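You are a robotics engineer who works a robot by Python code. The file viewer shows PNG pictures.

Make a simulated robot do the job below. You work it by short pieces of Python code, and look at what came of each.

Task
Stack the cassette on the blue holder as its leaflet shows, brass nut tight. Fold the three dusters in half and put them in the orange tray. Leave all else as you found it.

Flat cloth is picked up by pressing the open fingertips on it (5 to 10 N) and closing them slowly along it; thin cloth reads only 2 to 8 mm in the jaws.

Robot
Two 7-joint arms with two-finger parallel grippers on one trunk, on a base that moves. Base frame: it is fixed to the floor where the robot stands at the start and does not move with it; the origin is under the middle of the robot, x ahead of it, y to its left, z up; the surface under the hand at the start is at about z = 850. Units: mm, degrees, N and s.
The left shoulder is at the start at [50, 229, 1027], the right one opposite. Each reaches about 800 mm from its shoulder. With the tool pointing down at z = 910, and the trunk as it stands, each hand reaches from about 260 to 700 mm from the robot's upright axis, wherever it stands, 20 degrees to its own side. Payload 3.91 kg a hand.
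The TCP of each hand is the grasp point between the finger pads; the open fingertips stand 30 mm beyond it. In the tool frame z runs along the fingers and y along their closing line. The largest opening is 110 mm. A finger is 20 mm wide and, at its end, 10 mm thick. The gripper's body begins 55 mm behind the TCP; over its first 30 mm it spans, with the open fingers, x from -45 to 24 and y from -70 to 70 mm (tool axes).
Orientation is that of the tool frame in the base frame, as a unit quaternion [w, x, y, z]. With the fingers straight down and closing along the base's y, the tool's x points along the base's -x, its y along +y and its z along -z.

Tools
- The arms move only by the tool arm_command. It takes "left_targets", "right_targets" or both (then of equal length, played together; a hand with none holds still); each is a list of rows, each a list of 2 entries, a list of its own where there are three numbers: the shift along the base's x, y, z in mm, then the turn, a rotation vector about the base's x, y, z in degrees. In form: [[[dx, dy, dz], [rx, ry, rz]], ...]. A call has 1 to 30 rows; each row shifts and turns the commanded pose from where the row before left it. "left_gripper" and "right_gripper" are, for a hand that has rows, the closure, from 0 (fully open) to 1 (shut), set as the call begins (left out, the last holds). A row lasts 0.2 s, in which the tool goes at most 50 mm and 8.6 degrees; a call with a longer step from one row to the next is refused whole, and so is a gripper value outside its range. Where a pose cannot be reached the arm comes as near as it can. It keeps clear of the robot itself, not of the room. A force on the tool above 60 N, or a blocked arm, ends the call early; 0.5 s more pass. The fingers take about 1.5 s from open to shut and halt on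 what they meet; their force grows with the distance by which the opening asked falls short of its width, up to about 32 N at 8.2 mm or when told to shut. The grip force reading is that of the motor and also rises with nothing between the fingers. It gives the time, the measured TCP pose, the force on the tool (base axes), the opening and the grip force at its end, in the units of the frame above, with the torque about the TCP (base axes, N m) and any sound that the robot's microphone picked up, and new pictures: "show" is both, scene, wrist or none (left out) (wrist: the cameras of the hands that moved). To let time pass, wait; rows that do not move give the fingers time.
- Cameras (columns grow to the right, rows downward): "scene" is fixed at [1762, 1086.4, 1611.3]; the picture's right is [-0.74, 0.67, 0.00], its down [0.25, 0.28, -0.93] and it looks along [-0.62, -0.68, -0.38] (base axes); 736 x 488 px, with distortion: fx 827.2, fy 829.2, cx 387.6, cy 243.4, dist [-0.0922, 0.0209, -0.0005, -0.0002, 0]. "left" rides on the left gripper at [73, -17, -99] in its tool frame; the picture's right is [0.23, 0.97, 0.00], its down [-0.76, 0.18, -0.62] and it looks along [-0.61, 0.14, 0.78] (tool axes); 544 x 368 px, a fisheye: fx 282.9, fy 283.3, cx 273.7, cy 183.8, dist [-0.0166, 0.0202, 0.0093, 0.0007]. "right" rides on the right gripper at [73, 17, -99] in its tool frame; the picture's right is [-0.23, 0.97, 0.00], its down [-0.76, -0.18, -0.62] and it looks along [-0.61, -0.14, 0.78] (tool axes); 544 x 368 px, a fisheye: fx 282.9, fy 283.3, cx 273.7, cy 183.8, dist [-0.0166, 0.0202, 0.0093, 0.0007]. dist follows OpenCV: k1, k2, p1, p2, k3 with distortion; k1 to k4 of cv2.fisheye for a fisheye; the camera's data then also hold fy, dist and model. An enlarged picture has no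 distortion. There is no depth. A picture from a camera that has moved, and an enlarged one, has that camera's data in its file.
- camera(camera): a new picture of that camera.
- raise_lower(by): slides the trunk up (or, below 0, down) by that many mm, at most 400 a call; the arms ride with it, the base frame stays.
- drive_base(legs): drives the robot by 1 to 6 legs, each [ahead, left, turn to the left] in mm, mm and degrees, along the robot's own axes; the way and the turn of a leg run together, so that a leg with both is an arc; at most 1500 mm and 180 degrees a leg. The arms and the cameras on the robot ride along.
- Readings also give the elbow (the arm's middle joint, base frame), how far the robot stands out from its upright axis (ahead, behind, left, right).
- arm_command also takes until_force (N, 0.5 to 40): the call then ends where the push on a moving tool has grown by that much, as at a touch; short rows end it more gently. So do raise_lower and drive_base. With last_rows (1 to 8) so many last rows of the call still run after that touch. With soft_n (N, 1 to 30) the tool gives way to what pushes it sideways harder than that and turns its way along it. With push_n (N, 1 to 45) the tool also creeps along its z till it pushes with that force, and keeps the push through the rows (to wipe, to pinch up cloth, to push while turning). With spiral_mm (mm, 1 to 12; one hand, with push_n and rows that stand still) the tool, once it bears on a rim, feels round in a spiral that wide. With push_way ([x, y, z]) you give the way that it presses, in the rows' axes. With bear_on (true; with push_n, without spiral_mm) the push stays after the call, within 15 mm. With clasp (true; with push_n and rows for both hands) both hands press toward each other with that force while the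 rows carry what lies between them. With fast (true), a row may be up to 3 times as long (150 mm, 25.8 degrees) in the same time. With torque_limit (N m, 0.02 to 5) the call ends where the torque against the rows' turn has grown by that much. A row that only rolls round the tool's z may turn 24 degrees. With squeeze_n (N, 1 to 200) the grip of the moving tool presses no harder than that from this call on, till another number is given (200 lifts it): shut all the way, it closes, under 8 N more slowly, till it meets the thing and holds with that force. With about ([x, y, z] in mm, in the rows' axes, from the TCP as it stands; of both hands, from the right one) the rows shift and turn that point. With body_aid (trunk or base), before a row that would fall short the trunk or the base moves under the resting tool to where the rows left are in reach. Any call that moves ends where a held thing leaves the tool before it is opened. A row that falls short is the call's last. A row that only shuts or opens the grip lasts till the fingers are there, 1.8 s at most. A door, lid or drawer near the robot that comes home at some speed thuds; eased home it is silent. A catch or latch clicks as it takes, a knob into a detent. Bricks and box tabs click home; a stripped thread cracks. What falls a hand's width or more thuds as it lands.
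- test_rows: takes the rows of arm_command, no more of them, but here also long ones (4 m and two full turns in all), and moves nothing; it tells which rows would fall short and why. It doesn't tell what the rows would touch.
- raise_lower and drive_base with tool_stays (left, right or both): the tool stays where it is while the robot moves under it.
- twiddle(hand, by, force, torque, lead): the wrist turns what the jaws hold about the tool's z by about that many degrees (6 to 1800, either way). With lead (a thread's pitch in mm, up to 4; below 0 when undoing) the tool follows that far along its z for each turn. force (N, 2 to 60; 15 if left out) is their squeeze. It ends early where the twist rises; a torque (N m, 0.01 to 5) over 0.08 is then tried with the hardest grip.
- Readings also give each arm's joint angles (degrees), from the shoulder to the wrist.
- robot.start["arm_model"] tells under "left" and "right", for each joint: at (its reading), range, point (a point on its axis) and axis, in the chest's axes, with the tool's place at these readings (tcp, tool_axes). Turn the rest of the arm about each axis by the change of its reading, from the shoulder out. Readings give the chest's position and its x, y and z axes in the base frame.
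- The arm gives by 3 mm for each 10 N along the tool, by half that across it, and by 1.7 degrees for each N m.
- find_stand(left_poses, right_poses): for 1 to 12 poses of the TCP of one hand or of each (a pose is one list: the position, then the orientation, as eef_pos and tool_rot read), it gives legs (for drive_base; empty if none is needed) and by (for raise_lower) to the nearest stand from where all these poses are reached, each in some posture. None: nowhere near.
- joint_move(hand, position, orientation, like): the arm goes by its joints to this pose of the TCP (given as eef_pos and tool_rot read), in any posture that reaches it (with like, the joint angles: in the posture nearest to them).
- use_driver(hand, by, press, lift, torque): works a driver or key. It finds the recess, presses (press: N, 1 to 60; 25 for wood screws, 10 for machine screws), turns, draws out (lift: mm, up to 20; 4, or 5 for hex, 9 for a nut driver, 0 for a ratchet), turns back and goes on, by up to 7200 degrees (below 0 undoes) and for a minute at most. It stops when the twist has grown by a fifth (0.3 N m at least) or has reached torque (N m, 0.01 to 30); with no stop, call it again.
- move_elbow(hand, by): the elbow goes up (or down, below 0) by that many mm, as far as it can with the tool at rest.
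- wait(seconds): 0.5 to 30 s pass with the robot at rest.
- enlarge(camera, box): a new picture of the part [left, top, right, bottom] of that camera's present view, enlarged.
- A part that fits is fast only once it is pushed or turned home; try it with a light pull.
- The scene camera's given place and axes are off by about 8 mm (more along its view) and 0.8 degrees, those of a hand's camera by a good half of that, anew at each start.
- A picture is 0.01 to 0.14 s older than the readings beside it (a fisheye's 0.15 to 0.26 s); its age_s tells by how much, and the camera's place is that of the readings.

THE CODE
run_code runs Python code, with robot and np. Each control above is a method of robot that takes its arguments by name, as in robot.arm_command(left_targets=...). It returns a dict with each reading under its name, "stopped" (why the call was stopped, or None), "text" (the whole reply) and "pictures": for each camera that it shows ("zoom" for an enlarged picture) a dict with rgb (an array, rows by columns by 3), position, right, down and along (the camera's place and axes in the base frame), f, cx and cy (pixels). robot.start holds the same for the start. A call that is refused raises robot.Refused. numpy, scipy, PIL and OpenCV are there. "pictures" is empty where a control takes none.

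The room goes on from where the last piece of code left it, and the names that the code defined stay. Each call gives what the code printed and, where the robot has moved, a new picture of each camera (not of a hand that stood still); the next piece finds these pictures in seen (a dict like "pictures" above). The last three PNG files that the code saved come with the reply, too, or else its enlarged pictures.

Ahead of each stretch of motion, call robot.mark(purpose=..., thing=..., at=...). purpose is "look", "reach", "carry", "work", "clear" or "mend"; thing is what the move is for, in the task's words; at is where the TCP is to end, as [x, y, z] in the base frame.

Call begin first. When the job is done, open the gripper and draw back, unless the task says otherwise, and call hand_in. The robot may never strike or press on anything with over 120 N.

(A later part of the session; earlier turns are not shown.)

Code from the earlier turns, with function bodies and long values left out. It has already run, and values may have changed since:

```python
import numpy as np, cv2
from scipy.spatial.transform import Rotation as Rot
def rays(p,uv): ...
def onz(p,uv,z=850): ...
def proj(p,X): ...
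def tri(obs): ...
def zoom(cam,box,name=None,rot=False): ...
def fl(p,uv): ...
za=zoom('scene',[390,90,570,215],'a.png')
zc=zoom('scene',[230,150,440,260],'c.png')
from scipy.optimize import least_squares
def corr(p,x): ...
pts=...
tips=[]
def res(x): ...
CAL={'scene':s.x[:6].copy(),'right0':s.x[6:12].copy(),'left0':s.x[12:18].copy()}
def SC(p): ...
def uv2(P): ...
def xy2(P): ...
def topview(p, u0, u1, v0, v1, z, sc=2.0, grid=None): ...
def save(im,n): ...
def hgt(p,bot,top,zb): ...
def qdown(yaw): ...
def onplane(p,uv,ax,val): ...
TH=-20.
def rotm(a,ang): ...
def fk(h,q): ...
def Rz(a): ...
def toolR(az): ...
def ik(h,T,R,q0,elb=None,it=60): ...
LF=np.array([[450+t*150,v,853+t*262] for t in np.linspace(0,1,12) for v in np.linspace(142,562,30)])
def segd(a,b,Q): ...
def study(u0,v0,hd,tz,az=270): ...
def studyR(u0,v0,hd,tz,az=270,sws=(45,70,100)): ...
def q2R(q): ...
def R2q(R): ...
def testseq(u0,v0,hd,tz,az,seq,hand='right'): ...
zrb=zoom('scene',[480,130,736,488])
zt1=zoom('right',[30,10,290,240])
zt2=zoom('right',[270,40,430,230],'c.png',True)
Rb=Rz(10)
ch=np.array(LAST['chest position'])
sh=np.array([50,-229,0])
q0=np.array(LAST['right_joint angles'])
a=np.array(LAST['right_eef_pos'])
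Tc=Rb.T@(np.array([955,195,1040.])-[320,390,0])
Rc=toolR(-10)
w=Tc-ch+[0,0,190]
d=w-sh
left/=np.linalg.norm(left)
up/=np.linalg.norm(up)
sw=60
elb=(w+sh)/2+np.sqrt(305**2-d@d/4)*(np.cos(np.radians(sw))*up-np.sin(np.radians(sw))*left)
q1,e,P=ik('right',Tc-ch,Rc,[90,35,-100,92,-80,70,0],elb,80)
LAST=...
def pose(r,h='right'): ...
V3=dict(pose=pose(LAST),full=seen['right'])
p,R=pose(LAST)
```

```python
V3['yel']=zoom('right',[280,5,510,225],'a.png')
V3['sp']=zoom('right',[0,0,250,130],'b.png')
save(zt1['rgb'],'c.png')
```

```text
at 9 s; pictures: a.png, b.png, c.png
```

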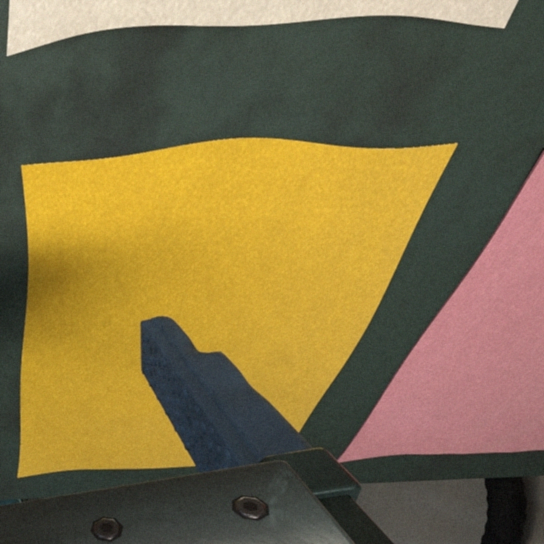

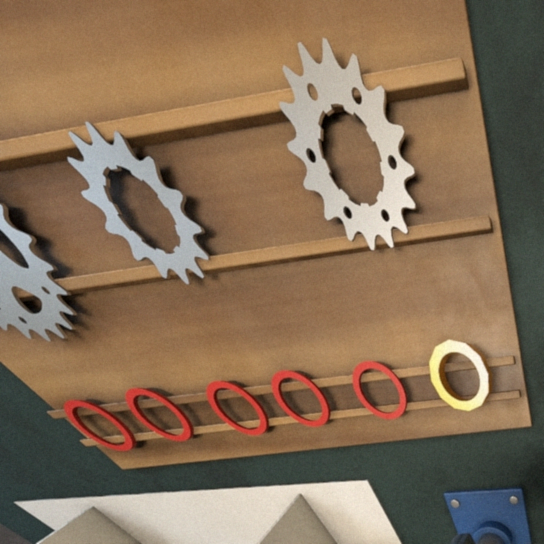

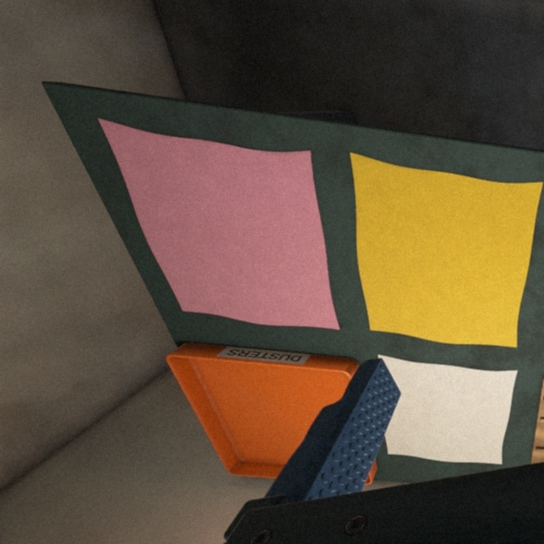

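```python
def corrT(p,ps,x,e=None):
    # x: mount error in tool axes; e: error of the told pose in base axes
    t,R=ps;q=dict(p);dR=R@Rot.from_rotvec(np.radians(x[3:6])).as_matrix()@R.T
    q['position']=p['position']+R@x[:3]
    for k in('right','down','along'):q[k]=dR@p[k]
    if e is not None:
        E=Rot.from_rotvec(np.radians(e[3:6])).as_matrix()
        q['position']=t+E@(q['position']-t)+e[:3]
        for k in('right','down','along'):q[k]=E@q[k]
    return q
ps1=pose(robot.start);ps3=V3['pose'];ps2=(np.array([386.4,-282.0,1324.4]),q2R([0.002,-0.002,1.0,0.002]))
pts2={k:[(('r1' if c=='r' else c),p,uv) for c,p,uv in v] for k,v in pts.items()}
pts2['yNL']+=[('r3',V3['yel'],(18,477)),('r2',zt1,(543,182))]
pts2['yFL']+=[('r3',V3['yel'],(21,165)),('r2',zt1,(517,347))]
pts2['wNL']+=[('r3',V3['yel'],(7,55)),('r2',zt1,(517,370))]
pts2['yNR']+=[('r2',zt1,(350,152))];pts2['pNL']+=[('r2',zt1,(311,151))];pts2['pFL']+=[('r2',zt1,(339,329))];pts2['pFR']+=[('r2',zt1,(184,310))]
pts2['yFR']=[('r3',V3['yel'],(458,142)),('r2',zt1,(370,330)),('s',zc,(254,254))]
pts2['wNR']=[('r3',V3['yel'],(505,28)),('r2',zt1,(377,355)),('s',zc,(196,266))]
pts2['sNR']+=[('r3',V3['hold'],(447,440)),('r2',zt2,fl(zt2,(369,421)))]
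pts2['sFL']+=[('r3',V3['hold'],(132,167)),('r2',zt2,fl(zt2,(320,299)))]
pts2['sFR']+=[('r3',V3['hold'],(390,152)),('r2',zt2,fl(zt2,(394,308)))]
pts2['top']+=[('r2',zt2,fl(zt2,(331,336)))]
names2=list(pts2);X0=np.array([tri([(p,uv) for c,p,uv in pts2[n]])[0] for n in names2])
fing=[('fL',1,-1,(319,108)),('fL',-1,-1,(395,252)),('fR',1,1,(106,166)),('fR',-1,1,(108,322))]
def res2(x):
    cs,cm,cl,e1,e2,e3=x[:36].reshape(6,6);zt=x[36];fw=x[37];X=x[38:].reshape(-1,3)
    o=list(cs/[6,6,6,.6,.6,.6])+list(cm/[3,3,3,.35,.35,.35])+list(cl/[3.5,3.5,3.5,.4,.4,.4])+[(zt-850)/10,(fw-9.5)/1]
    sg=np.array([2,2,2,.2,.2,.2]);o+=list(e1/sg)+list((e2-e1)/[.7,.7,1,.07,.07,.07])+list(e3/sg)
    def cam(c,p):
        return corr(p,cs) if c=='s' else corr(p,cl) if c=='l' else corrT(p,{'r1':ps1,'r2':ps2,'r3':ps3}[c],cm,{'r1':e1,'r2':e2,'r3':e3}[c])
    for n,Xn in zip(names2,X):
        for c,p,uv in pts2[n]: o+=list((proj(cam(c,p),Xn)[0]-uv)/1.3)
        if n[0] in 'ypw': o.append((Xn[2]-zt-1.5)/0.7)
    o.append((X[7,2]-X[8,2])/.3);o.append((X[7,2]-X[9,2])/.3)
    for h,T,uv in tips: o+=list((proj(corr(za,cs),T)[0]-uv)/6)
    for k,sx,sy,uv in fing: o+=list((proj(corrT(V3[k],ps3,cm),ps3[0]+ps3[1]@[sx*fw,sy*55,30])[0]-uv)/3)
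    return np.array(o)
s2=least_squares(res2,np.r_[np.zeros(36),850,9.5,X0.ravel()])
print(s2.cost);print(np.round(s2.x[:36].reshape(6,6),2).tolist(),s2.x[36:38],res2(s2.x)[-8:]*3)
CAL['scene']=s2.x[:6].copy();CAL['right']=s2.x[6:12].copy()
LM={n:X for n,X in zip(names2,s2.x[38:].reshape(-1,3))}
for n in LM: print(n,uv2(LM[n]))
c2=corrT(zt1,ps2,CAL['right'],s2.x[24:30])
print('wall right',uv2(onz(c2,[(152,0),(185,97)],0)),'wall far',uv2(onz(c2,[(0,490),(165,372)],0)))
```

```text
12.445372753604142
[[-1.57, 5.09, -4.5, 0.44, -0.07, -0.12], [1.95, 2.1, -4.95, -0.07, 0.1, 0.26], [1.08, -2.0, 2.08, -0.22, -0.09, -0.11], [1.35, -0.39, 1.34, -0.06, 0.08, -0.08], [1.21, -1.16, 0.88, -0.12, 0.1, -0.11], [-0.62, -1.1, -0.49, -0.11, 0.08, -0.09]] [849.8   9.8] [-0.8  1.4  0.1 -0.4  0.  -1.   0.6 -0.3]
yNL [457.3 -98.6 851.1]
yNR [ 452.9 -347.8  851.2]
yFL [ 709.4 -105.5  851.2]
pNL [ 457.1 -397.4  851.2]
pFL [ 709.2 -406.   851.6]
wNL [757.4 -99.1 851.4]
pFR [ 704.2 -652.3  851.1]
sNR [515.9 -21.7 860.4]
sFL [611.9  46.3 860.6]
sFR [611.7 -21.6 860.4]
top [563.7  11.9 908.8]
leafTR [ 602.1  141.7 1115.7]
leafBR [450.3 137.5 854.4]
yFR [ 705.  -354.5  851.4]
wNR [ 752.1 -348.3  851.2]
wall right [[  275.9 -1112.4     0. ]
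 [  472.7 -1111.6     0. ]] wall far [[ 2483.1 -2957.6     0. ]
 [ 1498.3 -1615.9     0. ]]
at 9 s; pictures: none, as the robot has not moved
```

```python
goal=xy2(np.array([320,390,0.]));print(goal)
robot.mark(purpose='reach',thing='largest sprocket',at=[float(x) for x in xy2(np.array([955,195,1040.]))])
mid=xy2(np.array([200,330,0.]));leg=Rz(5)@mid
r=robot.drive_base(legs=[[float(leg[0]),float(leg[1]),-10.1]]);print(r['text']);LAST=r;print(mid)
```

```text
[434.1 257.    0. ]
clock: 11.8
left_eef_pos: [717.5, 228.0, 1260.0]
left_tool_rot: [0.0, 0.085, 0.996, 0.001]
left_force: [-0.2, 0.1, 0.0]
left_wrist_torque: [0.0, -0.03, 0.0]
left_width: 110.0
left_grip_force: 0.0
left_joint angles: [121.5, 23.2, -93.1, 92.3, -60.7, 98.2, -109.3]
left_elbow: [651.2, 515.9, 1397.9]
right_eef_pos: [826.9, -160.5, 1039.9]
right_tool_rot: [-0.001, 0.985, -0.174, -0.001]
right_force: [0.0, 0.1, -0.2]
right_wrist_torque: [0.0, -0.01, -0.01]
right_width: 110.0
right_grip_force: 0.0
right_joint angles: [104.1, 33.7, -122.9, 60.5, -66.7, 74.9, 30.3]
right_elbow: [535.9, -194.9, 1301.0]
trunk travel left (down, up): [-466.0, 37.0]
robot x, y, heading: [298.1, 241.1, -10.2]
stands out: [690.0, 300.0, 390.0, 460.0]
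chest position: [297.3, 240.9, 1246.5]
chest axes: [[0.9845, -0.1753, -0.0003], [0.1753, 0.9845, -0.0002], [0.0004, 0.0002, 1.0]]
[300.8 241.7   0. ]
at 12 s; pictures: scene, right, left
```

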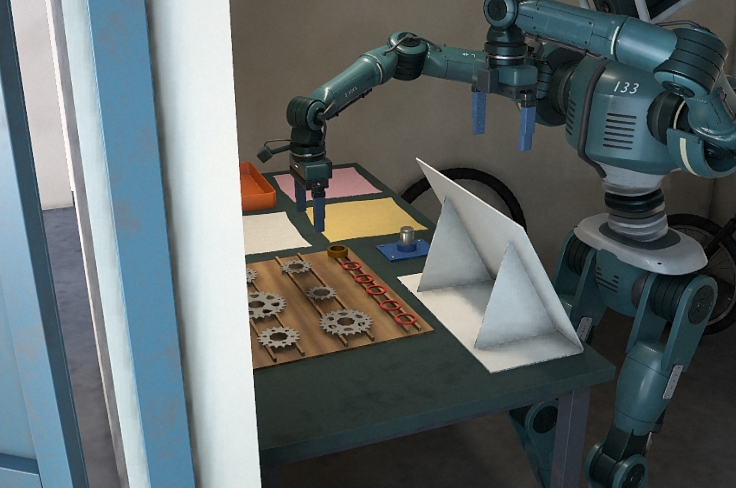

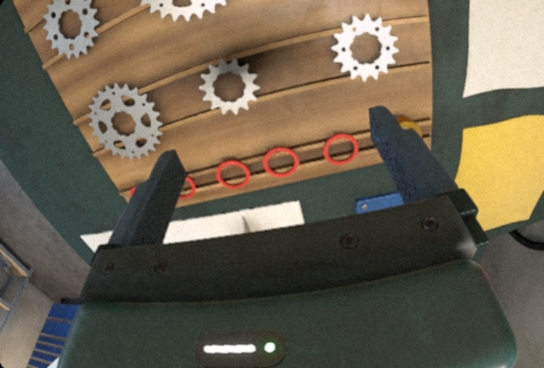

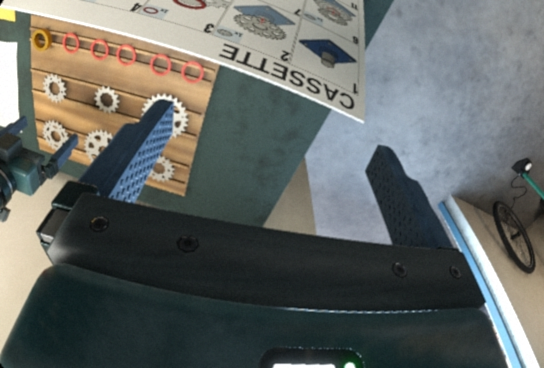

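```python
def RZ(box,name=None,r=None,h='right'):
    p=zoom(h,box,name);return corrT(p,pose(r or LAST,h),CAL[h])
V4=dict(a=RZ([30,0,270,200]),b=RZ([200,0,440,200]))
im=np.maximum(topview(V4['a'],660,1040,-40,410,867,2.2,20),0);imb=topview(V4['b'],660,1040,-40,410,867,2.2,20)
im[:,600:]=imb[:,600:]
save(im,'a.png')
zk=zoom('scene',[490,200,736,488],'b.png')
```

```text
at 12 s; pictures: a.png, b.png
```

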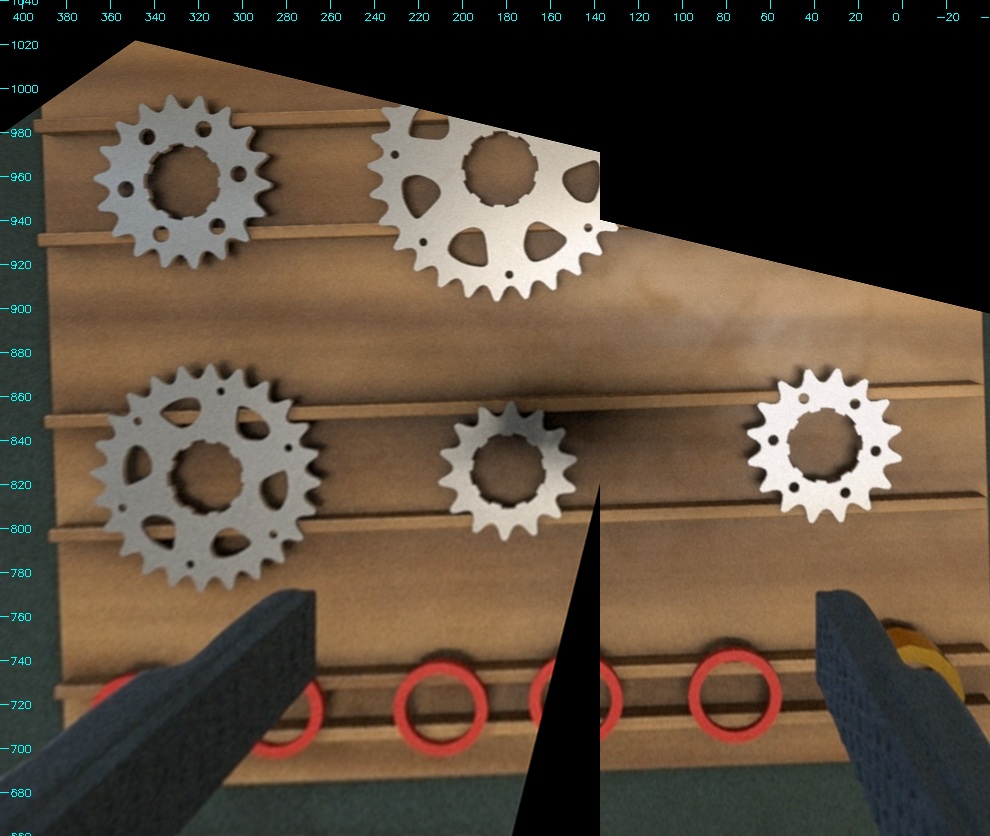

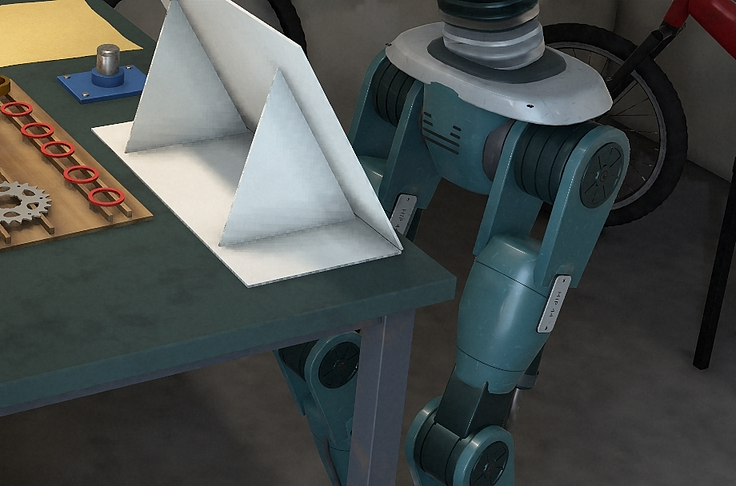

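```python
def inrobot(p,r):
    x,y,h=r['robot x, y, heading'];R=Rz(h).T;q=dict(p);q['position']=R@(p['position']-[x,y,0])
    for k in('right','down','along'):q[k]=R@p[k]
    return q
Zk=inrobot(SC(zk),LAST);Z0=SC(zrb)
for n,a,b in [('hip',(593,137),(601,175)),('knee',(528,335),(490,465)),('plate',(566,225),(554,304))]:
    print(n,tri([(Z0,a),(Zk,b)]))
    for y in (170,190,210): print('   ',y,onplane(Z0,a,1,y)[0],onplane(Zk,b,1,y)[0])
for y in (170,190,210): print('thigh outer front',y,onplane(Zk,[(535,283),(552,210)],1,y).ravel(),' inner',onplane(Zk,[(475,256),(458,330),(408,440)],1,y-120).ravel())
print('right knee cap',[onplane(Zk,(338,365),1,y)[0] for y in(-60,-80,-100)])
```

```text
hip (array([-38.5, 185.4, 858.8]), [np.float64(0.9114911392564866), np.float64(0.9114911392559889)])
    170 [-70.3 170.  844.9] [-60.2 170.  847.3]
    190 [-30.6 190.  861.4] [-31.1 190.  863.7]
    210 [  9.1 210.  878. ] [ -1.9 210.  880.2]
knee (array([ 86.2, 180.8, 481.3]), [np.float64(2.7609108962965143), np.float64(2.760910896296565)])
    170 [ 70.3 170.  472.4] [ 69.1 170.  463.6]
    190 [107. 190. 497.] [ 95.4 190.  488.3]
    210 [143.6 210.  521.6] [121.8 210.  513. ]
plate (array([  9.2, 183. , 692.6]), [np.float64(0.08307061523678266), np.float64(0.0830706152366601)])
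    170 [-16.  170.  679.4] [ -9.  170.  679.7]
    190 [ 22.5 190.  699.5] [ 19.  190.  699.7]
    210 [ 61.1 210.  719.6] [ 47.1 210.  719.7]
thigh outer front 170 [ 34.8 170.  724.3  24.  170.  822.6]  inner [  4.8  50.  693.6  19.1  50.  584.1  91.3  50.  433.3]
thigh outer front 190 [ 61.9 190.  743.4  51.3 190.  839.6]  inner [ 29.3  70.  711.1  43.4  70.  603.6 114.2  70.  455.8]
thigh outer front 210 [ 89.  210.  762.4  78.6 210.  856.5]  inner [ 53.9  90.  728.6  67.7  90.  623.2 137.1  90.  478.2]
right knee cap [array([125.1, -60. , 502.2]), array([105. , -80. , 483.1]), array([  84.8, -100. ,  464. ])]
at 12 s; pictures: none, as the robot has not moved
```

```python
def drive_to(u,v,**kw):
    x,y,h=LAST['robot x, y, heading'];g=xy2(np.array([u,v,0.]));d=Rz(h).T@(g-[x,y,0]);return [float(d[0]),float(d[1]),0.]
leg=drive_to(310,388);print(leg)
r=robot.drive_base(legs=[leg]);print(r['text']);LAST=r
print(uv2(np.array(r['robot x, y, heading'])),uv2(pose(r)[0]))
```

```text
[120.82415436172307, 39.49479769947205, 0.0]
clock: 15.2
left_eef_pos: [758.8, 233.0, 1260.2]
left_tool_rot: [0.0, 0.085, 0.996, 0.001]
left_force: [-0.4, -0.2, 0.1]
left_wrist_torque: [0.03, -0.05, -0.01]
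left_width: 110.0
left_grip_force: 0.1
left_joint angles: [121.5, 23.2, -93.1, 92.3, -60.6, 98.2, -109.3]
left_elbow: [692.0, 522.1, 1398.0]
right_eef_pos: [867.8, -155.2, 1040.0]
right_tool_rot: [-0.001, 0.985, -0.174, -0.001]
right_force: [0.0, 0.2, 0.0]
right_wrist_torque: [-0.01, 0.0, 0.0]
right_width: 110.0
right_grip_force: 0.0
right_joint angles: [104.1, 33.7, -122.9, 60.5, -66.7, 74.9, 30.3]
right_elbow: [577.8, -189.2, 1301.0]
trunk travel left (down, up): [-466.0, 37.0]
robot x, y, heading: [340.5, 247.0, -9.8]
stands out: [690.0, 300.0, 390.0, 460.0]
chest position: [338.5, 246.5, 1246.4]
chest axes: [[0.9845, -0.1754, 0.0], [0.1754, 0.9845, 0.0], [0.0, 0.0, 1.0]]
stops so far: 1
stopped in leg 1: the robot was blocked (the scanner: something stands in the base's way); the commanded pose is now the measured one
[235.5 348.6  -9.8] [ 868.5  151.  1040. ]
at 15 s; pictures: scene, right, left
```

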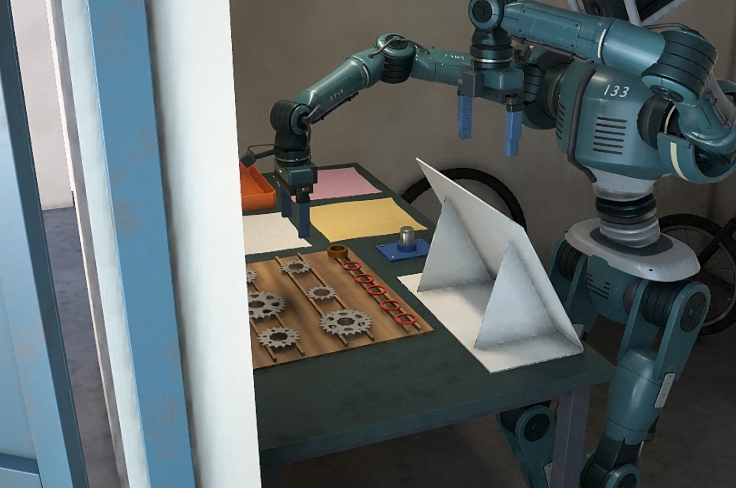

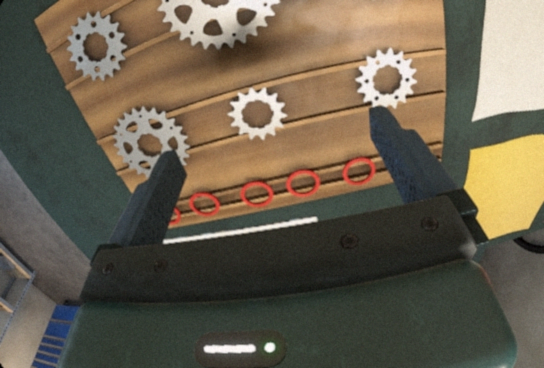

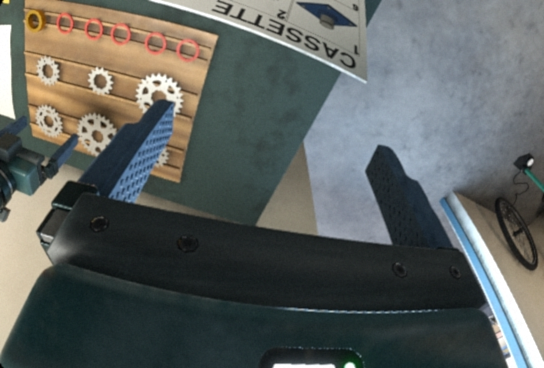

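```python
targets=dict(hold=(564,12,902),holdup=(564,12,950),hold28=(528,12,942),t28=(928,183,893),t28v=(964,147,893),t21=(968,41,893),t18=(957,326,893),t24=(823,315,893),t14=(826,179,893),sp1=(724,76,893),sp5=(712,347,893),nut=(728,-3,893))
studyR(235,349,27,220,0,(40,70,100))
studyR(235,349,10,220,0,(70,))
```

```text
stand 235 349 27 220 shoulder [ 383.5  167.7 1247. ]
hold    [  37  115  -95  132 -116   37   56] e0 c84 | [  88  126 -126  132 -117   62   40] e0 c84 | [ 117  144 -134  132 -124   86   25] e0 c84
holdup  [  32  124  -85  137 -105   37   48] e0 c89 | [  79  129 -111  137 -108   64   38] e0 c89 | [ 113  142 -124  137 -116   91   27] e0 c89
hold28  [  41  127  -98  141 -114   38   51] e0 c100 | [  82  136 -118  141 -114   65   36] e0 c100 | [ 110  145 -125  141 -120   89   24] e34 c87
t28     [  94   41 -144   51  -49   55   22] e0 c72 | [  79   48 -107   51  -79   66   28] e0 c48 | [  61   48  -66   51 -106   79   27] e0 c16
t28v    [  81   38 -129   26  -51   66    9] e0 c34 | [  75   40 -103   26  -74   70   11] e0 c23 | [ 69  40 -77  26 -96  75  12] e0 c9
t21     [  72   43 -108   11  -62   72   -8] e12 c17 | [  72   42 -106   13  -63   72   -9] e47 c15 | [  73   48 -104   22  -68   70   -2] e25 c33
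t18     [  77   20 -108   19  -72   71   25] e11 c16 | [  74    9 -102    4  -73   75   13] e82 c-3 | [  76   20 -101   18  -79   72   25] e9 c14
t24     [ 103   33 -145   81  -64   45   57] e26 c102 | [  86   45 -114   80  -88   62   63] e0 c58 | [  59   46  -71   80 -110   82   59] e0 c6
t14     [ 109   54 -145   87  -72   46   46] e74 c116 | [  85   65 -113   86  -91   62   49] e0 c96 | [  39   62  -50   86 -111   82   45] e0 c72
sp1     [  88   91 -120  109 -101   60   48] e0 c85 | [  87   91 -119  109 -101   60   48] e0 c85 | [  84   91 -116  109 -101   60   48] e0 c85
sp5     [ 109   30 -145  104  -82   38   88] e52 c58 | [  89   45 -120  104  -99   61   88] e0 c56 | [  55   48  -76  104 -115   83   81] e0 c12
nut     [-19 107 -32 101 -78  37  30] e0 c138 | [  95   99 -125  101  -97   60   31] e0 c139 | [ 142  118 -145  102 -114   83   25] e64 c145
stand 235 349 10 220 shoulder [ 324.   132.2 1247. ]
hold    [  82   93 -117  127 -112   62   49] e0 c84
holdup  [  50   98  -78  131 -105   67   47] e0 c89
hold28  [  61  102  -93  137 -110   64   49] e0 c100
t28     [  64  -21 -101    4  -75  111  -90] e758 c-38
t28v    [  68  -21 -101    4  -76  107  -82] e763 c-45
t21     [  58  -21 -100    4  -71  113 -140] e1067 c-45
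t18     [  71  -21 -102    4  -72   82    0] e363 c-25
t24     [  84   16 -114   57  -81   65   50] e0 c36
t14     [  84   35 -113   67  -84   64   41] e0 c74
sp1     [  87   62 -117   97  -95   61   47] e0 c84
sp5     [  88   20 -117   86  -91   62   77] e0 c34
nut     [  85   70 -114   91  -93   61   32] e0 c140
at 15 s; pictures: none, as the robot has not moved
```

```python
r=robot.drive_base(legs=[[0,0,13]],tool_stays='right');print(r['text']);LAST=r
print(uv2(np.array(r['robot x, y, heading'])),uv2(pose(r)[0]))
```

```text
clock: 17.6
left_eef_pos: [750.7, 328.0, 1260.2]
left_tool_rot: [0.0, -0.029, 1.0, 0.001]
left_force: [-0.2, -0.2, 0.1]
left_wrist_torque: [0.03, -0.02, -0.01]
left_width: 110.0
left_grip_force: 0.1
left_joint angles: [121.5, 23.3, -93.1, 92.3, -60.6, 98.2, -109.3]
left_elbow: [621.1, 594.1, 1397.9]
right_eef_pos: [867.3, -155.4, 1040.4]
right_tool_rot: [-0.001, 0.985, -0.173, -0.001]
right_force: [-0.1, 0.0, 0.0]
right_wrist_torque: [-0.01, -0.01, -0.01]
right_width: 110.0
right_grip_force: 0.1
right_joint angles: [112.2, 57.5, -127.5, 77.8, -73.9, 74.9, 37.0]
right_elbow: [584.1, -224.0, 1302.9]
trunk travel left (down, up): [-466.0, 37.0]
robot x, y, heading: [339.4, 244.3, 2.8]
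stands out: [590.0, 300.0, 390.0, 550.0]
chest position: [338.5, 246.5, 1246.4]
chest axes: [[0.9987, 0.0505, 0.0], [-0.0505, 0.9987, 0.0], [0.0, 0.0, 1.0]]
stops so far: 1
[235.4 345.6   2.8] [ 868.1  150.6 1040.4]
at 18 s; pictures: scene, left
```

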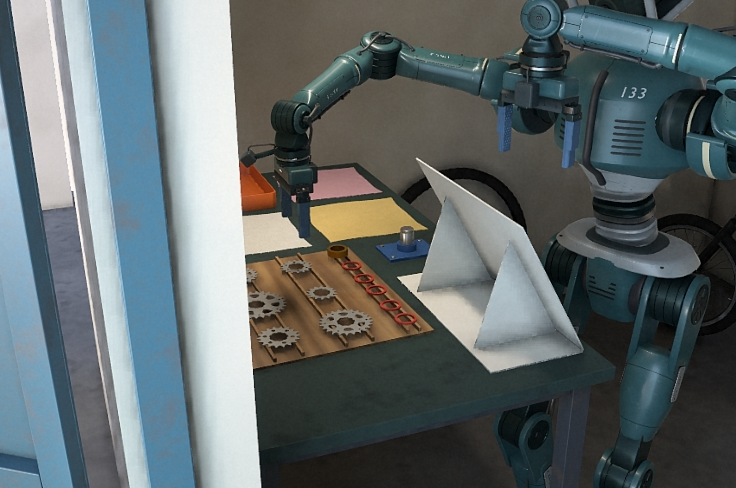

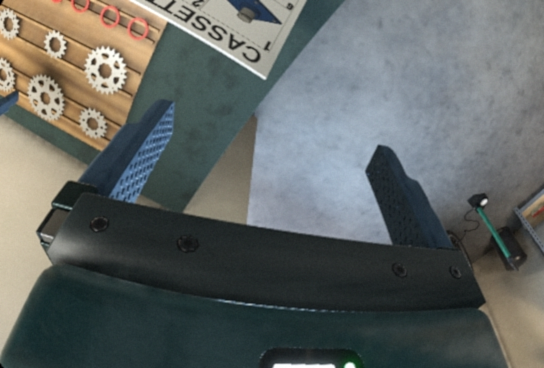

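```python
from scipy.spatial.transform import Slerp
CMD={}
def cmdpose(h):
    m=pose(LAST,h)
    if h in CMD and np.linalg.norm(CMD[h][0]-m[0])<6: return CMD[h]
    return m
def B(u,v,z): return xy2(np.array([u,v,z],float))
def TR(az,tilt=0,toward=0):
    # tool down, camera side at azimuth az (bench frame); fingers leaning by tilt toward azimuth 'toward'
    a=np.radians(toward+TH);ax=np.array([np.sin(a),-np.cos(a),0])
    return Rot.from_rotvec(ax*np.radians(tilt)).as_matrix()@toolR(az+TH)
def dense(p0,R0,wps,rnd=25):
    P=[np.array(p0,float)]+[np.array(w[0],float) for w in wps];Rs=[R0]
    for w in wps: Rs.append(Rs[-1] if len(w)<2 or w[1] is None else w[1])
    pts_=[(P[0],0.)]
    for i in range(1,len(P)):
        if i<len(P)-1:
            a,b,c=P[i-1],P[i],P[i+1];la,lc=max(np.linalg.norm(b-a),1e-6),max(np.linalg.norm(c-b),1e-6)
            ra,rc=min(rnd,la*.45)/la,min(rnd,lc*.45)/lc
            s_,e_=b+(a-b)*ra,b+(c-b)*rc;p_,t_=pts_[-1]
            for t in np.linspace(0,1,20)[1:]: pts_.append((p_+(s_-p_)*t,t_+(i-ra-t_)*t))
            for t in np.linspace(0,1,12)[1:]: pts_.append(((1-t)**2*s_+2*t*(1-t)*b+t*t*e_,(1-t)**2*(i-ra)+2*t*(1-t)*i+t*t*(i+rc)))
        else:
            p_,t_=pts_[-1]
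            for t in np.linspace(0,1,20)[1:]: pts_.append((p_+(P[i]-p_)*t,t_+(i-t_)*t))
    X=np.array([p for p,t in pts_]);T=np.clip(np.array([t for p,t in pts_]),0,len(P)-1)
    return X,T,Slerp(np.arange(len(P)),Rot.from_matrix(Rs))
def plan(h,wps,step=36,astep=7.5,n=None,rnd=25):
    p0,R0=cmdpose(h);X,T,sl=dense(p0,R0,wps,rnd);Rr=sl(T)
    dl=np.linalg.norm(np.diff(X,axis=0),axis=1);da=np.degrees((Rr[1:]*Rr[:-1].inv()).magnitude())
    c=np.r_[0,np.cumsum(np.maximum(np.maximum(dl/step,da/astep),1e-9))]
    N=n or max(2,int(np.ceil(c[-1]+1.5)))
    w=np.ones(N);
    if N>=4: w[0]=.55;w[-1]=.3;w[-2]=.7
    elif N>=2: w[-1]=.6
    s_=np.cumsum(w)/w.sum()*c[-1]
    Xs=np.vstack([p0,np.stack([np.interp(s_,c,X[:,k]) for k in range(3)],1)]);Rs=sl(np.r_[0,np.interp(s_,c,T)])
    rv=np.degrees((Rs[1:]*Rs[:-1].inv()).as_rotvec())
    return [[[float(x) for x in d],[float(x) for x in a]] for d,a in zip(np.diff(Xs,axis=0),rv)],(Xs[-1],Rs[-1].as_matrix())
def brief(r,hs=('right',)):
    for h in hs:
        p,R=pose(r,h);t=uv2(R.T)
        print(h,'uvz',uv2(p),'az %.1f'%np.degrees(np.arctan2(t[0,1],t[0,0])),'zaxis',np.round(t[2]*100,1),'F',r[h+'_force'],'Tq',r[h+'_wrist_torque'],'w',r[h+'_width'],r[h+'_grip_force'],'\n  q',r[h+'_joint angles'],'elbow',uv2(np.array(r[h+'_elbow'])),'chest z',r['chest position'][2],'leaflet clear %.0f'%clear(r,h))
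    ex=[l for l in r['text'].split('\n') if not l.startswith(('left_','right_','clock','trunk tr','robot x','stands out','chest ','stops so far'))]
    print('  t',r['clock'],'stopped',r['stopped'],ex)
def clear(r,h='right'):
    _,_,P,_=fk(h,r[h+'_joint angles']);W=uv2(P@np.array(r['chest axes']).T+r['chest position'])
    return min(segd(W[1],W[3],LF)-60,segd(W[3],W[5],LF)-48)
def go(wps,h='right',w=None,step=36,astep=7.5,n=None,test=True,quiet=False,rnd=25,pad=0,**kw):
    global LAST
    rows,end=plan(h,wps,step,astep,n,rnd);rows+=[[[0,0,0],[0,0,0]]]*pad
    if test:
        t=robot.test_rows(**{h+'_targets':rows})['text']
        if 'every row' not in t: print('NOT MOVED:',t);return None
    if w is not None: kw[h+'_gripper']=float(np.clip(1-w/110,0,1))
    r=robot.arm_command(**{h+'_targets':rows},**kw);LAST=r
    if r['stopped']: CMD.pop(h,None)
    else: CMD[h]=end
    if not quiet: brief(r,(h,))
    return r
def grip(w,h='right',n=1,quiet=False,**kw):
    global LAST
    r=robot.arm_command(**{h+'_targets':[[[0,0,0],[0,0,0]]]*n,h+'_gripper':float(np.clip(1-w/110,0,1))},**kw);LAST=r
    if not quiet: brief(r,(h,))
    return r
def mark(p,t,at): robot.mark(purpose=p,thing=t,at=[float(x) for x in at])
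def look(X,rad,h='right',name=None):
    # enlarged, corrected picture of the ball of radius rad round X
    ps=pose(LAST,h);full=robot.camera(camera=h)['pictures'][h];c=corrT(full,ps,CAL[h])
    q=proj(c,X)[0];k=max(rad/np.linalg.norm(X-c['position'])*c['f'],20)
    box=[int(round(x)) for x in (max(q[0]-k,0),max(q[1]-k,0),min(q[0]+k,544),min(q[1]+k,368))]
    return corrT(zoom(h,box,name),ps,CAL[h])
T=B(927.5,183,950)
mark('reach','largest sprocket',T)
r=go([(T,TR(90))],w=62)
```

```text
right uvz [926.8 183.  949.7] az 90.2 zaxis [  -0.3   -0.  -100. ] F [0.1, 0.1, 0.0] Tq [-0.02, 0.0, 0.0] w 61.6 0.1 
  q [88.7, 42.8, -113.6, 50.0, -74.4, 71.1, -62.5] elbow [ 666.2   66.9 1232.9] chest z 1246.8 leaflet clear 94
  t 20.7 stopped None ["right joints allow a turn about the tool's z of: [240.0, -110.0]"]
at 21 s; pictures: scene, right
```

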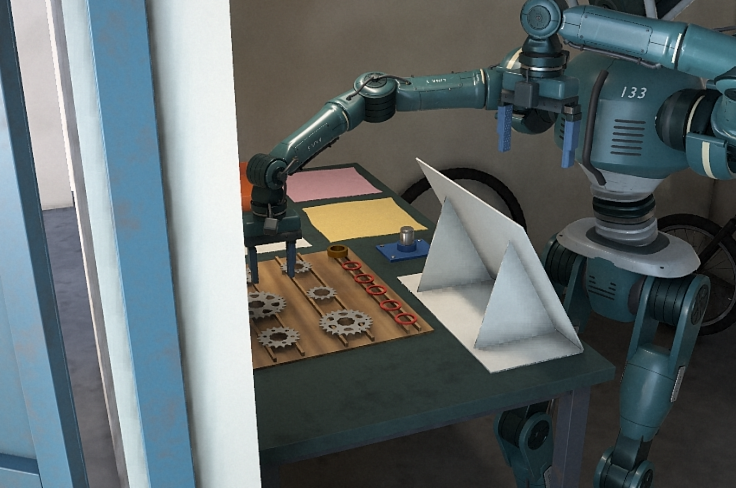

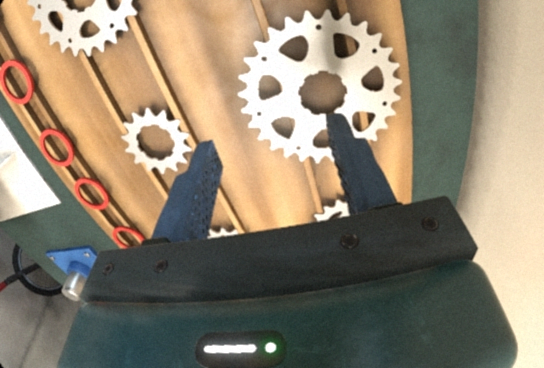

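```python
from scipy.ndimage import map_coordinates, gaussian_filter1d
def chan(p,kind):
    im=p['rgb'].astype(float)
    if kind=='blue': return im[...,2]
    if kind=='red': return im[...,0]-1.5*im[...,1]
    if kind=='grey': return im[...,2]-0.6*im[...,0]
    if kind=='gold': return im[...,0]-im[...,2]
    return im.mean(2)
def edges(p,C,r0,r1,kind,sign,n=360,sig=0.25):
    # radial edges in the level plane through C (bench frame); sign=+1: value rises outward
    th=np.linspace(0,2*np.pi,n,endpoint=False);rr=np.arange(r0,r1,0.05)
    X=np.stack([C[0]+np.outer(np.cos(th),rr),C[1]+np.outer(np.sin(th),rr),np.full((n,len(rr)),C[2])],-1)
    q=proj(p,xy2(X.reshape(-1,3))).reshape(n,len(rr),2)
    V=map_coordinates(chan(p,kind),[q[...,1],q[...,0]],order=1,mode='nearest')
    G=gaussian_filter1d(V,sig/0.05,axis=1,order=1)*sign/0.05;k=G.argmax(1);g=G.max(1)
    return X[np.arange(n),k],g,th
def fitc(E,g,C,R=None,gmin=.35,sel=None,fs=.15):
    m=g>gmin*np.percentile(g,80)
    if sel is not None: m&=sel
    f=lambda x:np.hypot(E[m,0]-x[0],E[m,1]-x[1])-(x[2] if R is None else R)
    s=least_squares(f,[C[0],C[1],np.median(np.hypot(E[m,0]-C[0],E[m,1]-C[1]))],loss='cauchy',f_scale=fs)
    return s.x,(np.abs(f(s.x))<.3).sum()
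def show(p,C,rad,name,Es=(),cs=(),sc=None):
    sc=sc or 330/rad;im=topview(p,C[0]-rad,C[0]+rad,C[1]-rad,C[1]+rad,C[2],sc,10)
    for E in Es:
        for e in E: cv2.circle(im,(int((C[1]+rad-e[1])*sc),int((C[0]+rad-e[0])*sc)),1,(0,255,0),-1)
    for c in cs: cv2.circle(im,(int((C[1]+rad-c[1])*sc*16),int((C[0]+rad-c[0])*sc*16)),int(c[2]*sc*16),(255,0,255),1,cv2.LINE_AA,4)
    if name: save(im,name)
    return im
C=np.array([964,183,867.]);pA=look(xy2(C),68);psA=pose(LAST)
E,g,th=edges(pA,C,13,20,'blue',1);cb,k=fitc(E,g,C);print('bore',np.round(cb,2).tolist(),k)
E2,g2,th=edges(pA,C,50,63,'blue',-1,1440)
show(pA,C,66,'a.png',[E,E2[::2]],[cb])
pA2=look(xy2(C),24);show(pA2,C,22,'b.png',[],[cb])
```

```text
bore [963.55, 183.48, 16.61] 95
at 21 s; pictures: a.png, b.png
```

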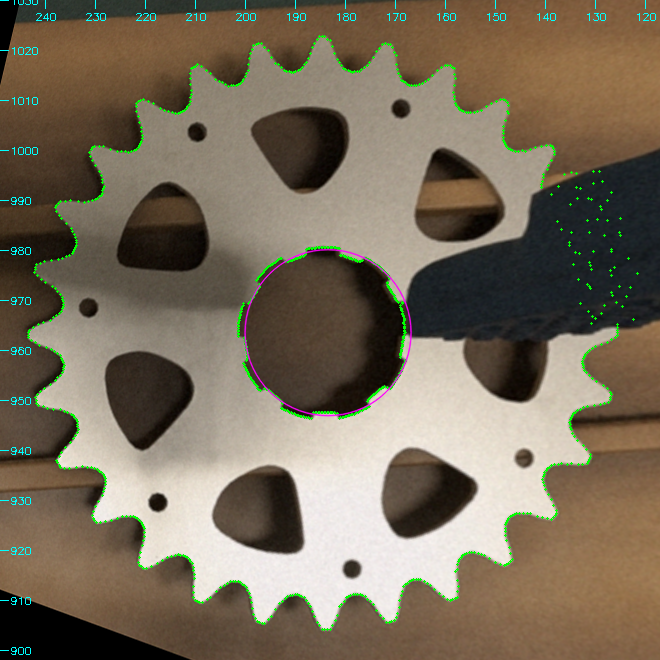

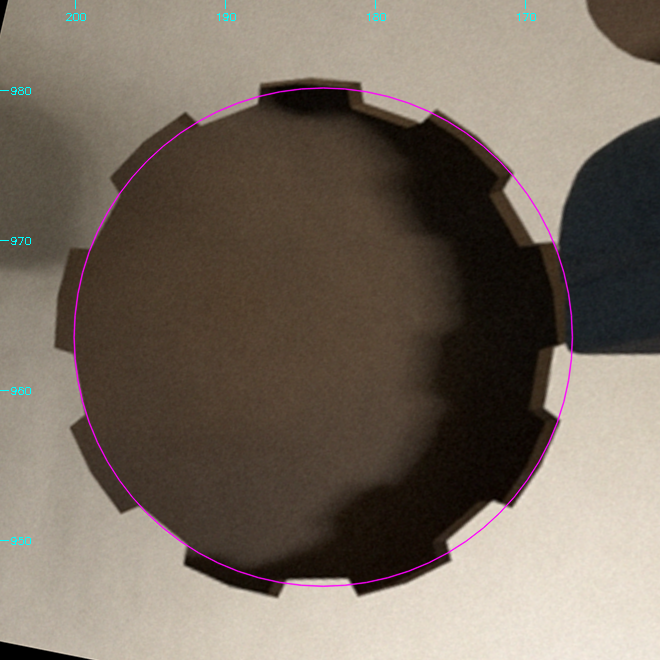

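```python
def fitbore(p,C,sel=None,kind='blue'):
    C=np.array(C,float)
    for it in range(2):
        E,g,th=edges(p,C,13 if it==0 else 14.7,20.5 if it==0 else 19,kind,1,720,.15)
        m=g>.3*np.percentile(g,80)
        if sel is not None: m&=sel(E,th)
        def f(x):
            r=np.hypot(E[m,0]-x[0],E[m,1]-x[1]);a,b=r-x[2],r-x[2]*RATIO;return np.where(np.abs(a)<np.abs(b),a,b)
        c0,_=fitc(E,g,C,sel=m,fs=1.5)
        best=min((least_squares(f,[c0[0]+a,c0[1]+b,c0[2]*.96],loss='cauchy',f_scale=.12) for a in(-.6,0,.6) for b in(-.6,0,.6)),key=lambda s:s.cost)
        C[:2]=best.x[:2]
    return best.x,(np.abs(f(best.x))<.2).sum(),E[m]
RATIO=1.074
x,k,E=fitbore(pA2,C);print(np.round(x,2).tolist(),k,np.histogram(np.hypot(E[:,0]-x[0],E[:,1]-x[1]),np.arange(15.8,17.8,.1))[0])
def fitteeth(p,C,N,sel=None,kind='blue'):
    C=np.array(C,float);Rp=6.35/np.sin(np.pi/N)
    for it in range(3):
        E,g,th=edges(p,C,Rp-7.5,Rp+6.5,kind,-1,1440,.2)
        m=g>.3*np.percentile(g,70)
        if sel is not None: m&=sel(E,th)
        def f(x):
            dx,dy=E[m,0]-x[0],E[m,1]-x[1];r=np.hypot(dx,dy);a=np.arctan2(dy,dx)*N
            return r-(x[2]+sum(x[1+2*k]*np.cos(k*a)+x[2+2*k]*np.sin(k*a) for k in(1,2,3)))
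        s=least_squares(f,[C[0],C[1],Rp-1,0,0,0,0,0,0],loss='soft_l1',f_scale=.5);s=least_squares(f,s.x,loss='cauchy',f_scale=.3);C[:2]=s.x[:2]
    ph=np.degrees(np.arctan2(s.x[4],s.x[3]))/N
    return np.r_[s.x[:3],ph,Rp],(np.abs(f(s.x))<.5).sum(),E[m]
xt,k,E=fitteeth(pA,C,28);print(np.round(xt,2).tolist(),k)
MA=(x.copy(),xt.copy(),uv2(pA['position']))
cu,cv_=xt[:2]
r=go([(B(cu-36.3,cv_,908),TR(90))],step=20)
```

```text
[963.39, 184.08, 16.07] 635 [ 25 137  92  14   6   5   4   2   8   2   3   1   4   7 166 180   8   0   0]
[963.35, 184.22, 55.25, 0.31, 56.71] 1171
right uvz [926.9 183.7 907.7] az 90.0 zaxis [  -0.4   -0.2 -100. ] F [0.0, 0.0, 0.1] Tq [0.0, 0.0, 0.0] w 61.6 0.1 
  q [83.1, 40.0, -112.8, 44.9, -73.7, 67.5, -64.4] elbow [ 667.4   81.2 1209.1] chest z 1246.8 leaflet clear 72
  t 21.9 stopped None ["right joints allow a turn about the tool's z of: [240.0, -100.0]"]
at 22 s; pictures: scene, right
```

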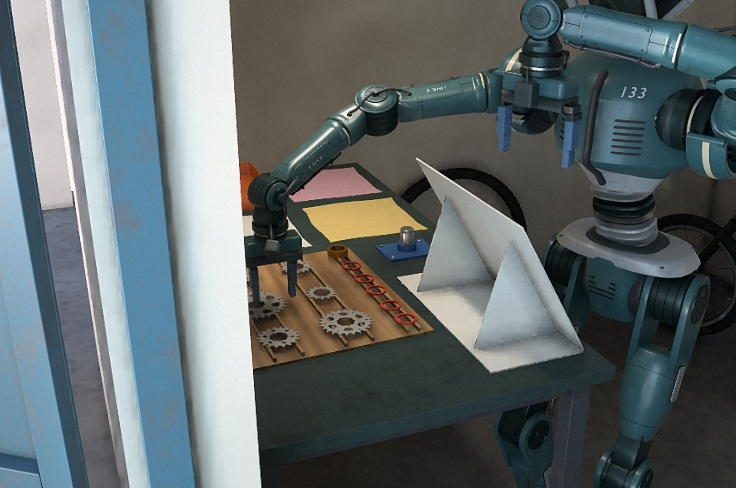

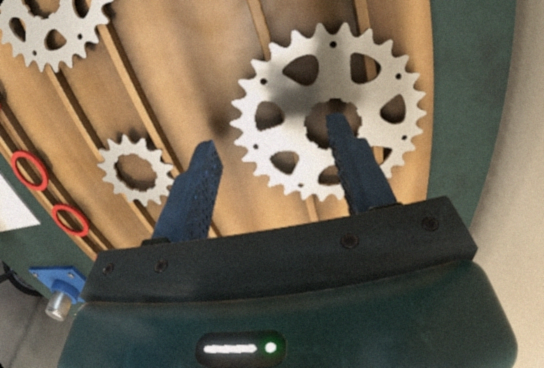

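```python
def fingermask(p,h='right',marg=2.0):
    # selector: edge points that are not hidden by the fingers or the gripper body
    t,R=pose(LAST,h);w=LAST[h+'_width']/2;cam=R.T@(p['position']-t)
    boxes=[((-10,w-1,5),(10,w+10,30)),((-10,-w-10,5),(10,-w+1,30)),((-12,w-1,-60),(12,w+18,8)),((-12,-w-18,-60),(12,-w+1,8)),((-45,-75,-120),(26,75,-52))]
    def sel(E,th=None):
        Q=(xy2(E)-t)@R;ok=np.ones(len(Q),bool);d=Q-cam
        for lo,hi in boxes:
            lo=np.array(lo)-marg;hi=np.array(hi)+marg
            t0=(lo-cam)/d;t1=(hi-cam)/d;a=np.minimum(t0,t1).max(1);b=np.maximum(t0,t1).min(1)
            ok&=~((a<b)&(a<1)&(b>0))
        return ok
    return sel
C=np.array([963.4,184.1,867.]);pB=look(xy2(C),68);pB2=look(xy2(C),24);sel=fingermask(pB)
x,k,E=fitbore(pB2,C,sel);xt,k2,E2=fitteeth(pB,C,28,sel);print(np.round(x,2).tolist(),k,np.round(xt,2).tolist(),k2)
cA,cB=MA[2],uv2(pB['position']);print(cA,cB)
for ra,rb in ((MA[0][2],x[2]),(MA[1][2],xt[2])):
    ka,kb=ra/(cA[2]-867),rb/(cB[2]-867);z=(ka*cA[2]-kb*cB[2])/(ka-kb);print('z',z,'R',ka*(cA[2]-z))
print('lateral tri',uv2(tri([(pA,proj(pA,B(MA[1][0],MA[1][1],867))[0]),(pB,proj(pB,B(xt[0],xt[1],867))[0])])[0]))
show(pB,C,66,'a.png',[E,E2[::2]])
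show(pB2,C,22,'b.png',[E])
```

```text
[962.6, 181.04, 16.03] 372 [962.54, 181.14, 55.12, -1.67, 56.71] 989
[ 946.2  258.1 1053.1] [ 946.4  259.  1011.2]
z 865.3469398208748 R 16.21336039330166
z 865.4833036405724 R 55.699188600141945
lateral tri [960.9 192.3 887.6]
at 22 s; pictures: a.png, b.png
```

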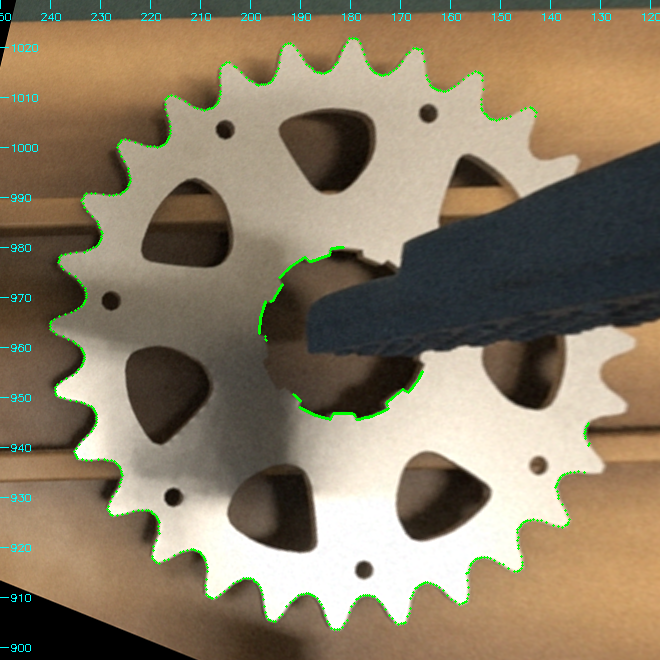

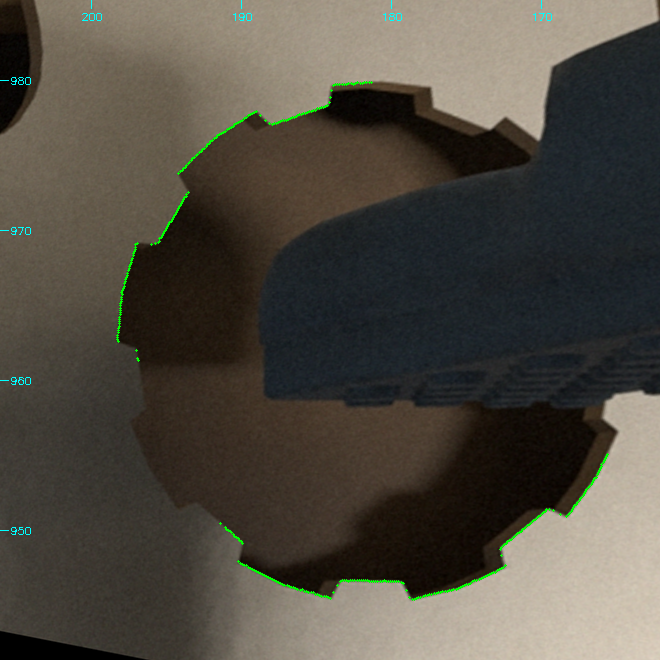

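```python
def settle(t=0.5,hs=('right',),quiet=True):
    global LAST
    LAST=robot.wait(seconds=t)
    if not quiet: brief(LAST,hs)
print(pB['age_s'])
settle(quiet=False)
pC=look(xy2(C),68);pC2=look(xy2(C),24);sel=fingermask(pC)
x,k,E=fitbore(pC2,C,sel);xt,k2,E2=fitteeth(pC,C,28,sel);print(np.round(x,2).tolist(),k,np.round(xt,2).tolist(),k2,uv2(pC['position']))
```

```text
0.245
right uvz [926.8 183.9 907.8] az 90.0 zaxis [  -0.4   -0.2 -100. ] F [-0.1, 0.0, 0.2] Tq [0.0, -0.01, 0.01] w 61.6 0.0 
  q [83.1, 40.0, -112.8, 45.0, -73.8, 67.4, -64.4] elbow [ 667.4   81.2 1209.1] chest z 1246.8 leaflet clear 72
  t 22.4 stopped None []
[962.83, 179.89, 16.22] 353 [962.78, 179.96, 55.83, -1.65, 56.71] 968 [ 946.4  259.2 1011.3]
at 22 s; pictures: scene, 090_zoom.png, 092_zoom.png
```

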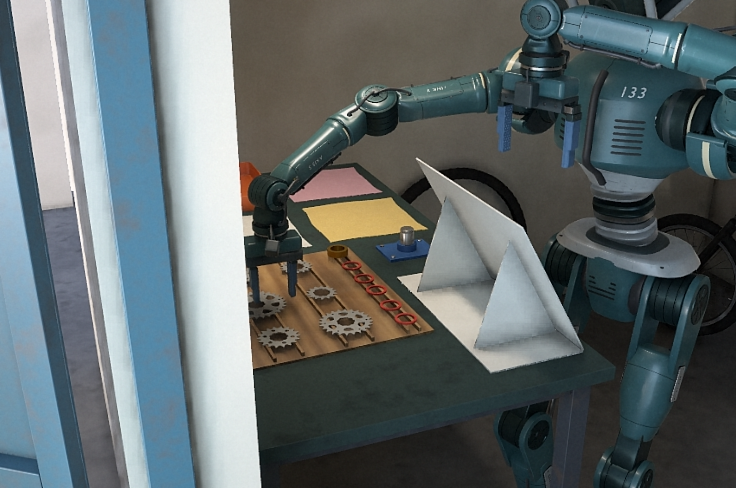

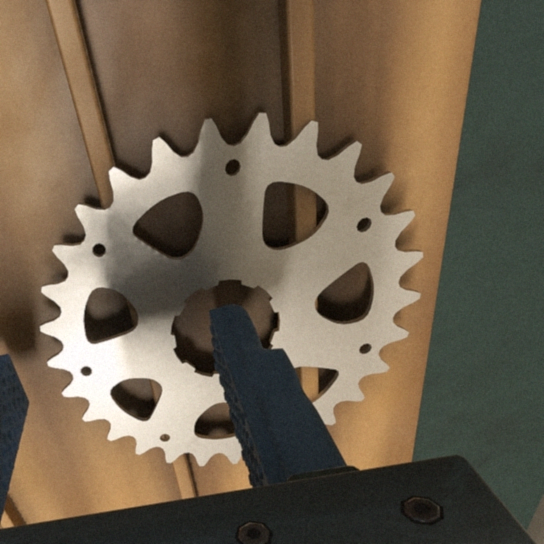

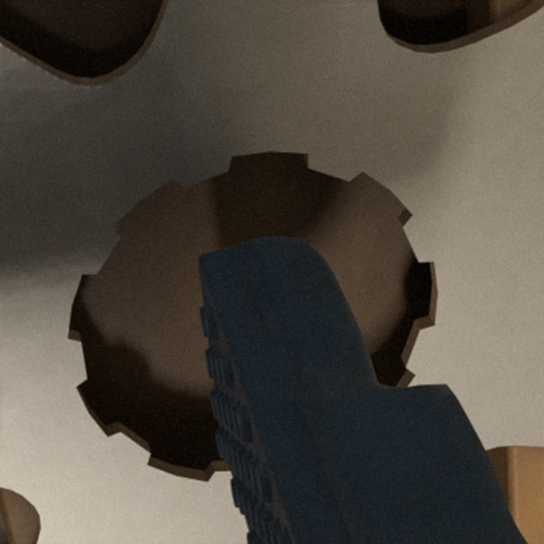

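```python
T=B(962.8-36.2,179.9,893.2)
mark('reach','largest sprocket',T)
r=go([(B(926.6,180.2,903),None),(T,None)],step=8,rnd=4,until_force=6)
if not r['stopped']:
    r=grip(0,squeeze_n=32);settle(quiet=False)
    pD=look(B(950,180,867),68,name='a.png')
```

```text
right uvz [926.2 179.2 893.4] az 90.0 zaxis [  -0.4   -0.2 -100. ] F [-0.3, -0.1, -0.1] Tq [0.01, -0.04, 0.01] w 61.6 0.1 
  q [81.1, 39.5, -112.4, 43.0, -73.4, 66.2, -65.7] elbow [ 667.7   83.4 1200.1] chest z 1246.8 leaflet clear 66
  t 23.6 stopped None ["right joints allow a turn about the tool's z of: [240.0, -100.0]"]
right uvz [926.2 179.4 893.5] az 90.0 zaxis [  -0.4    0.1 -100. ] F [0.3, 0.2, 0.0] Tq [0.02, 0.0, 0.01] w 43.8 31.7 
  q [81.0, 39.4, -112.4, 43.0, -73.4, 66.3, -65.8] elbow [ 667.7   83.4 1200.1] chest z 1246.8 leaflet clear 65
  t 24.8 stopped None ["right joints allow a turn about the tool's z of: [240.0, -100.0]"]
right uvz [926.2 179.4 893.5] az 90.0 zaxis [  -0.4    0.1 -100. ] F [-0.2, -0.2, -0.1] Tq [0.02, 0.0, 0.0] w 43.8 31.5 
  q [81.0, 39.4, -112.4, 43.0, -73.4, 66.3, -65.8] elbow [ 667.7   83.4 1200.1] chest z 1246.8 leaflet clear 65
  t 25.3 stopped None []
at 25 s; pictures: scene, right, a.png
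```

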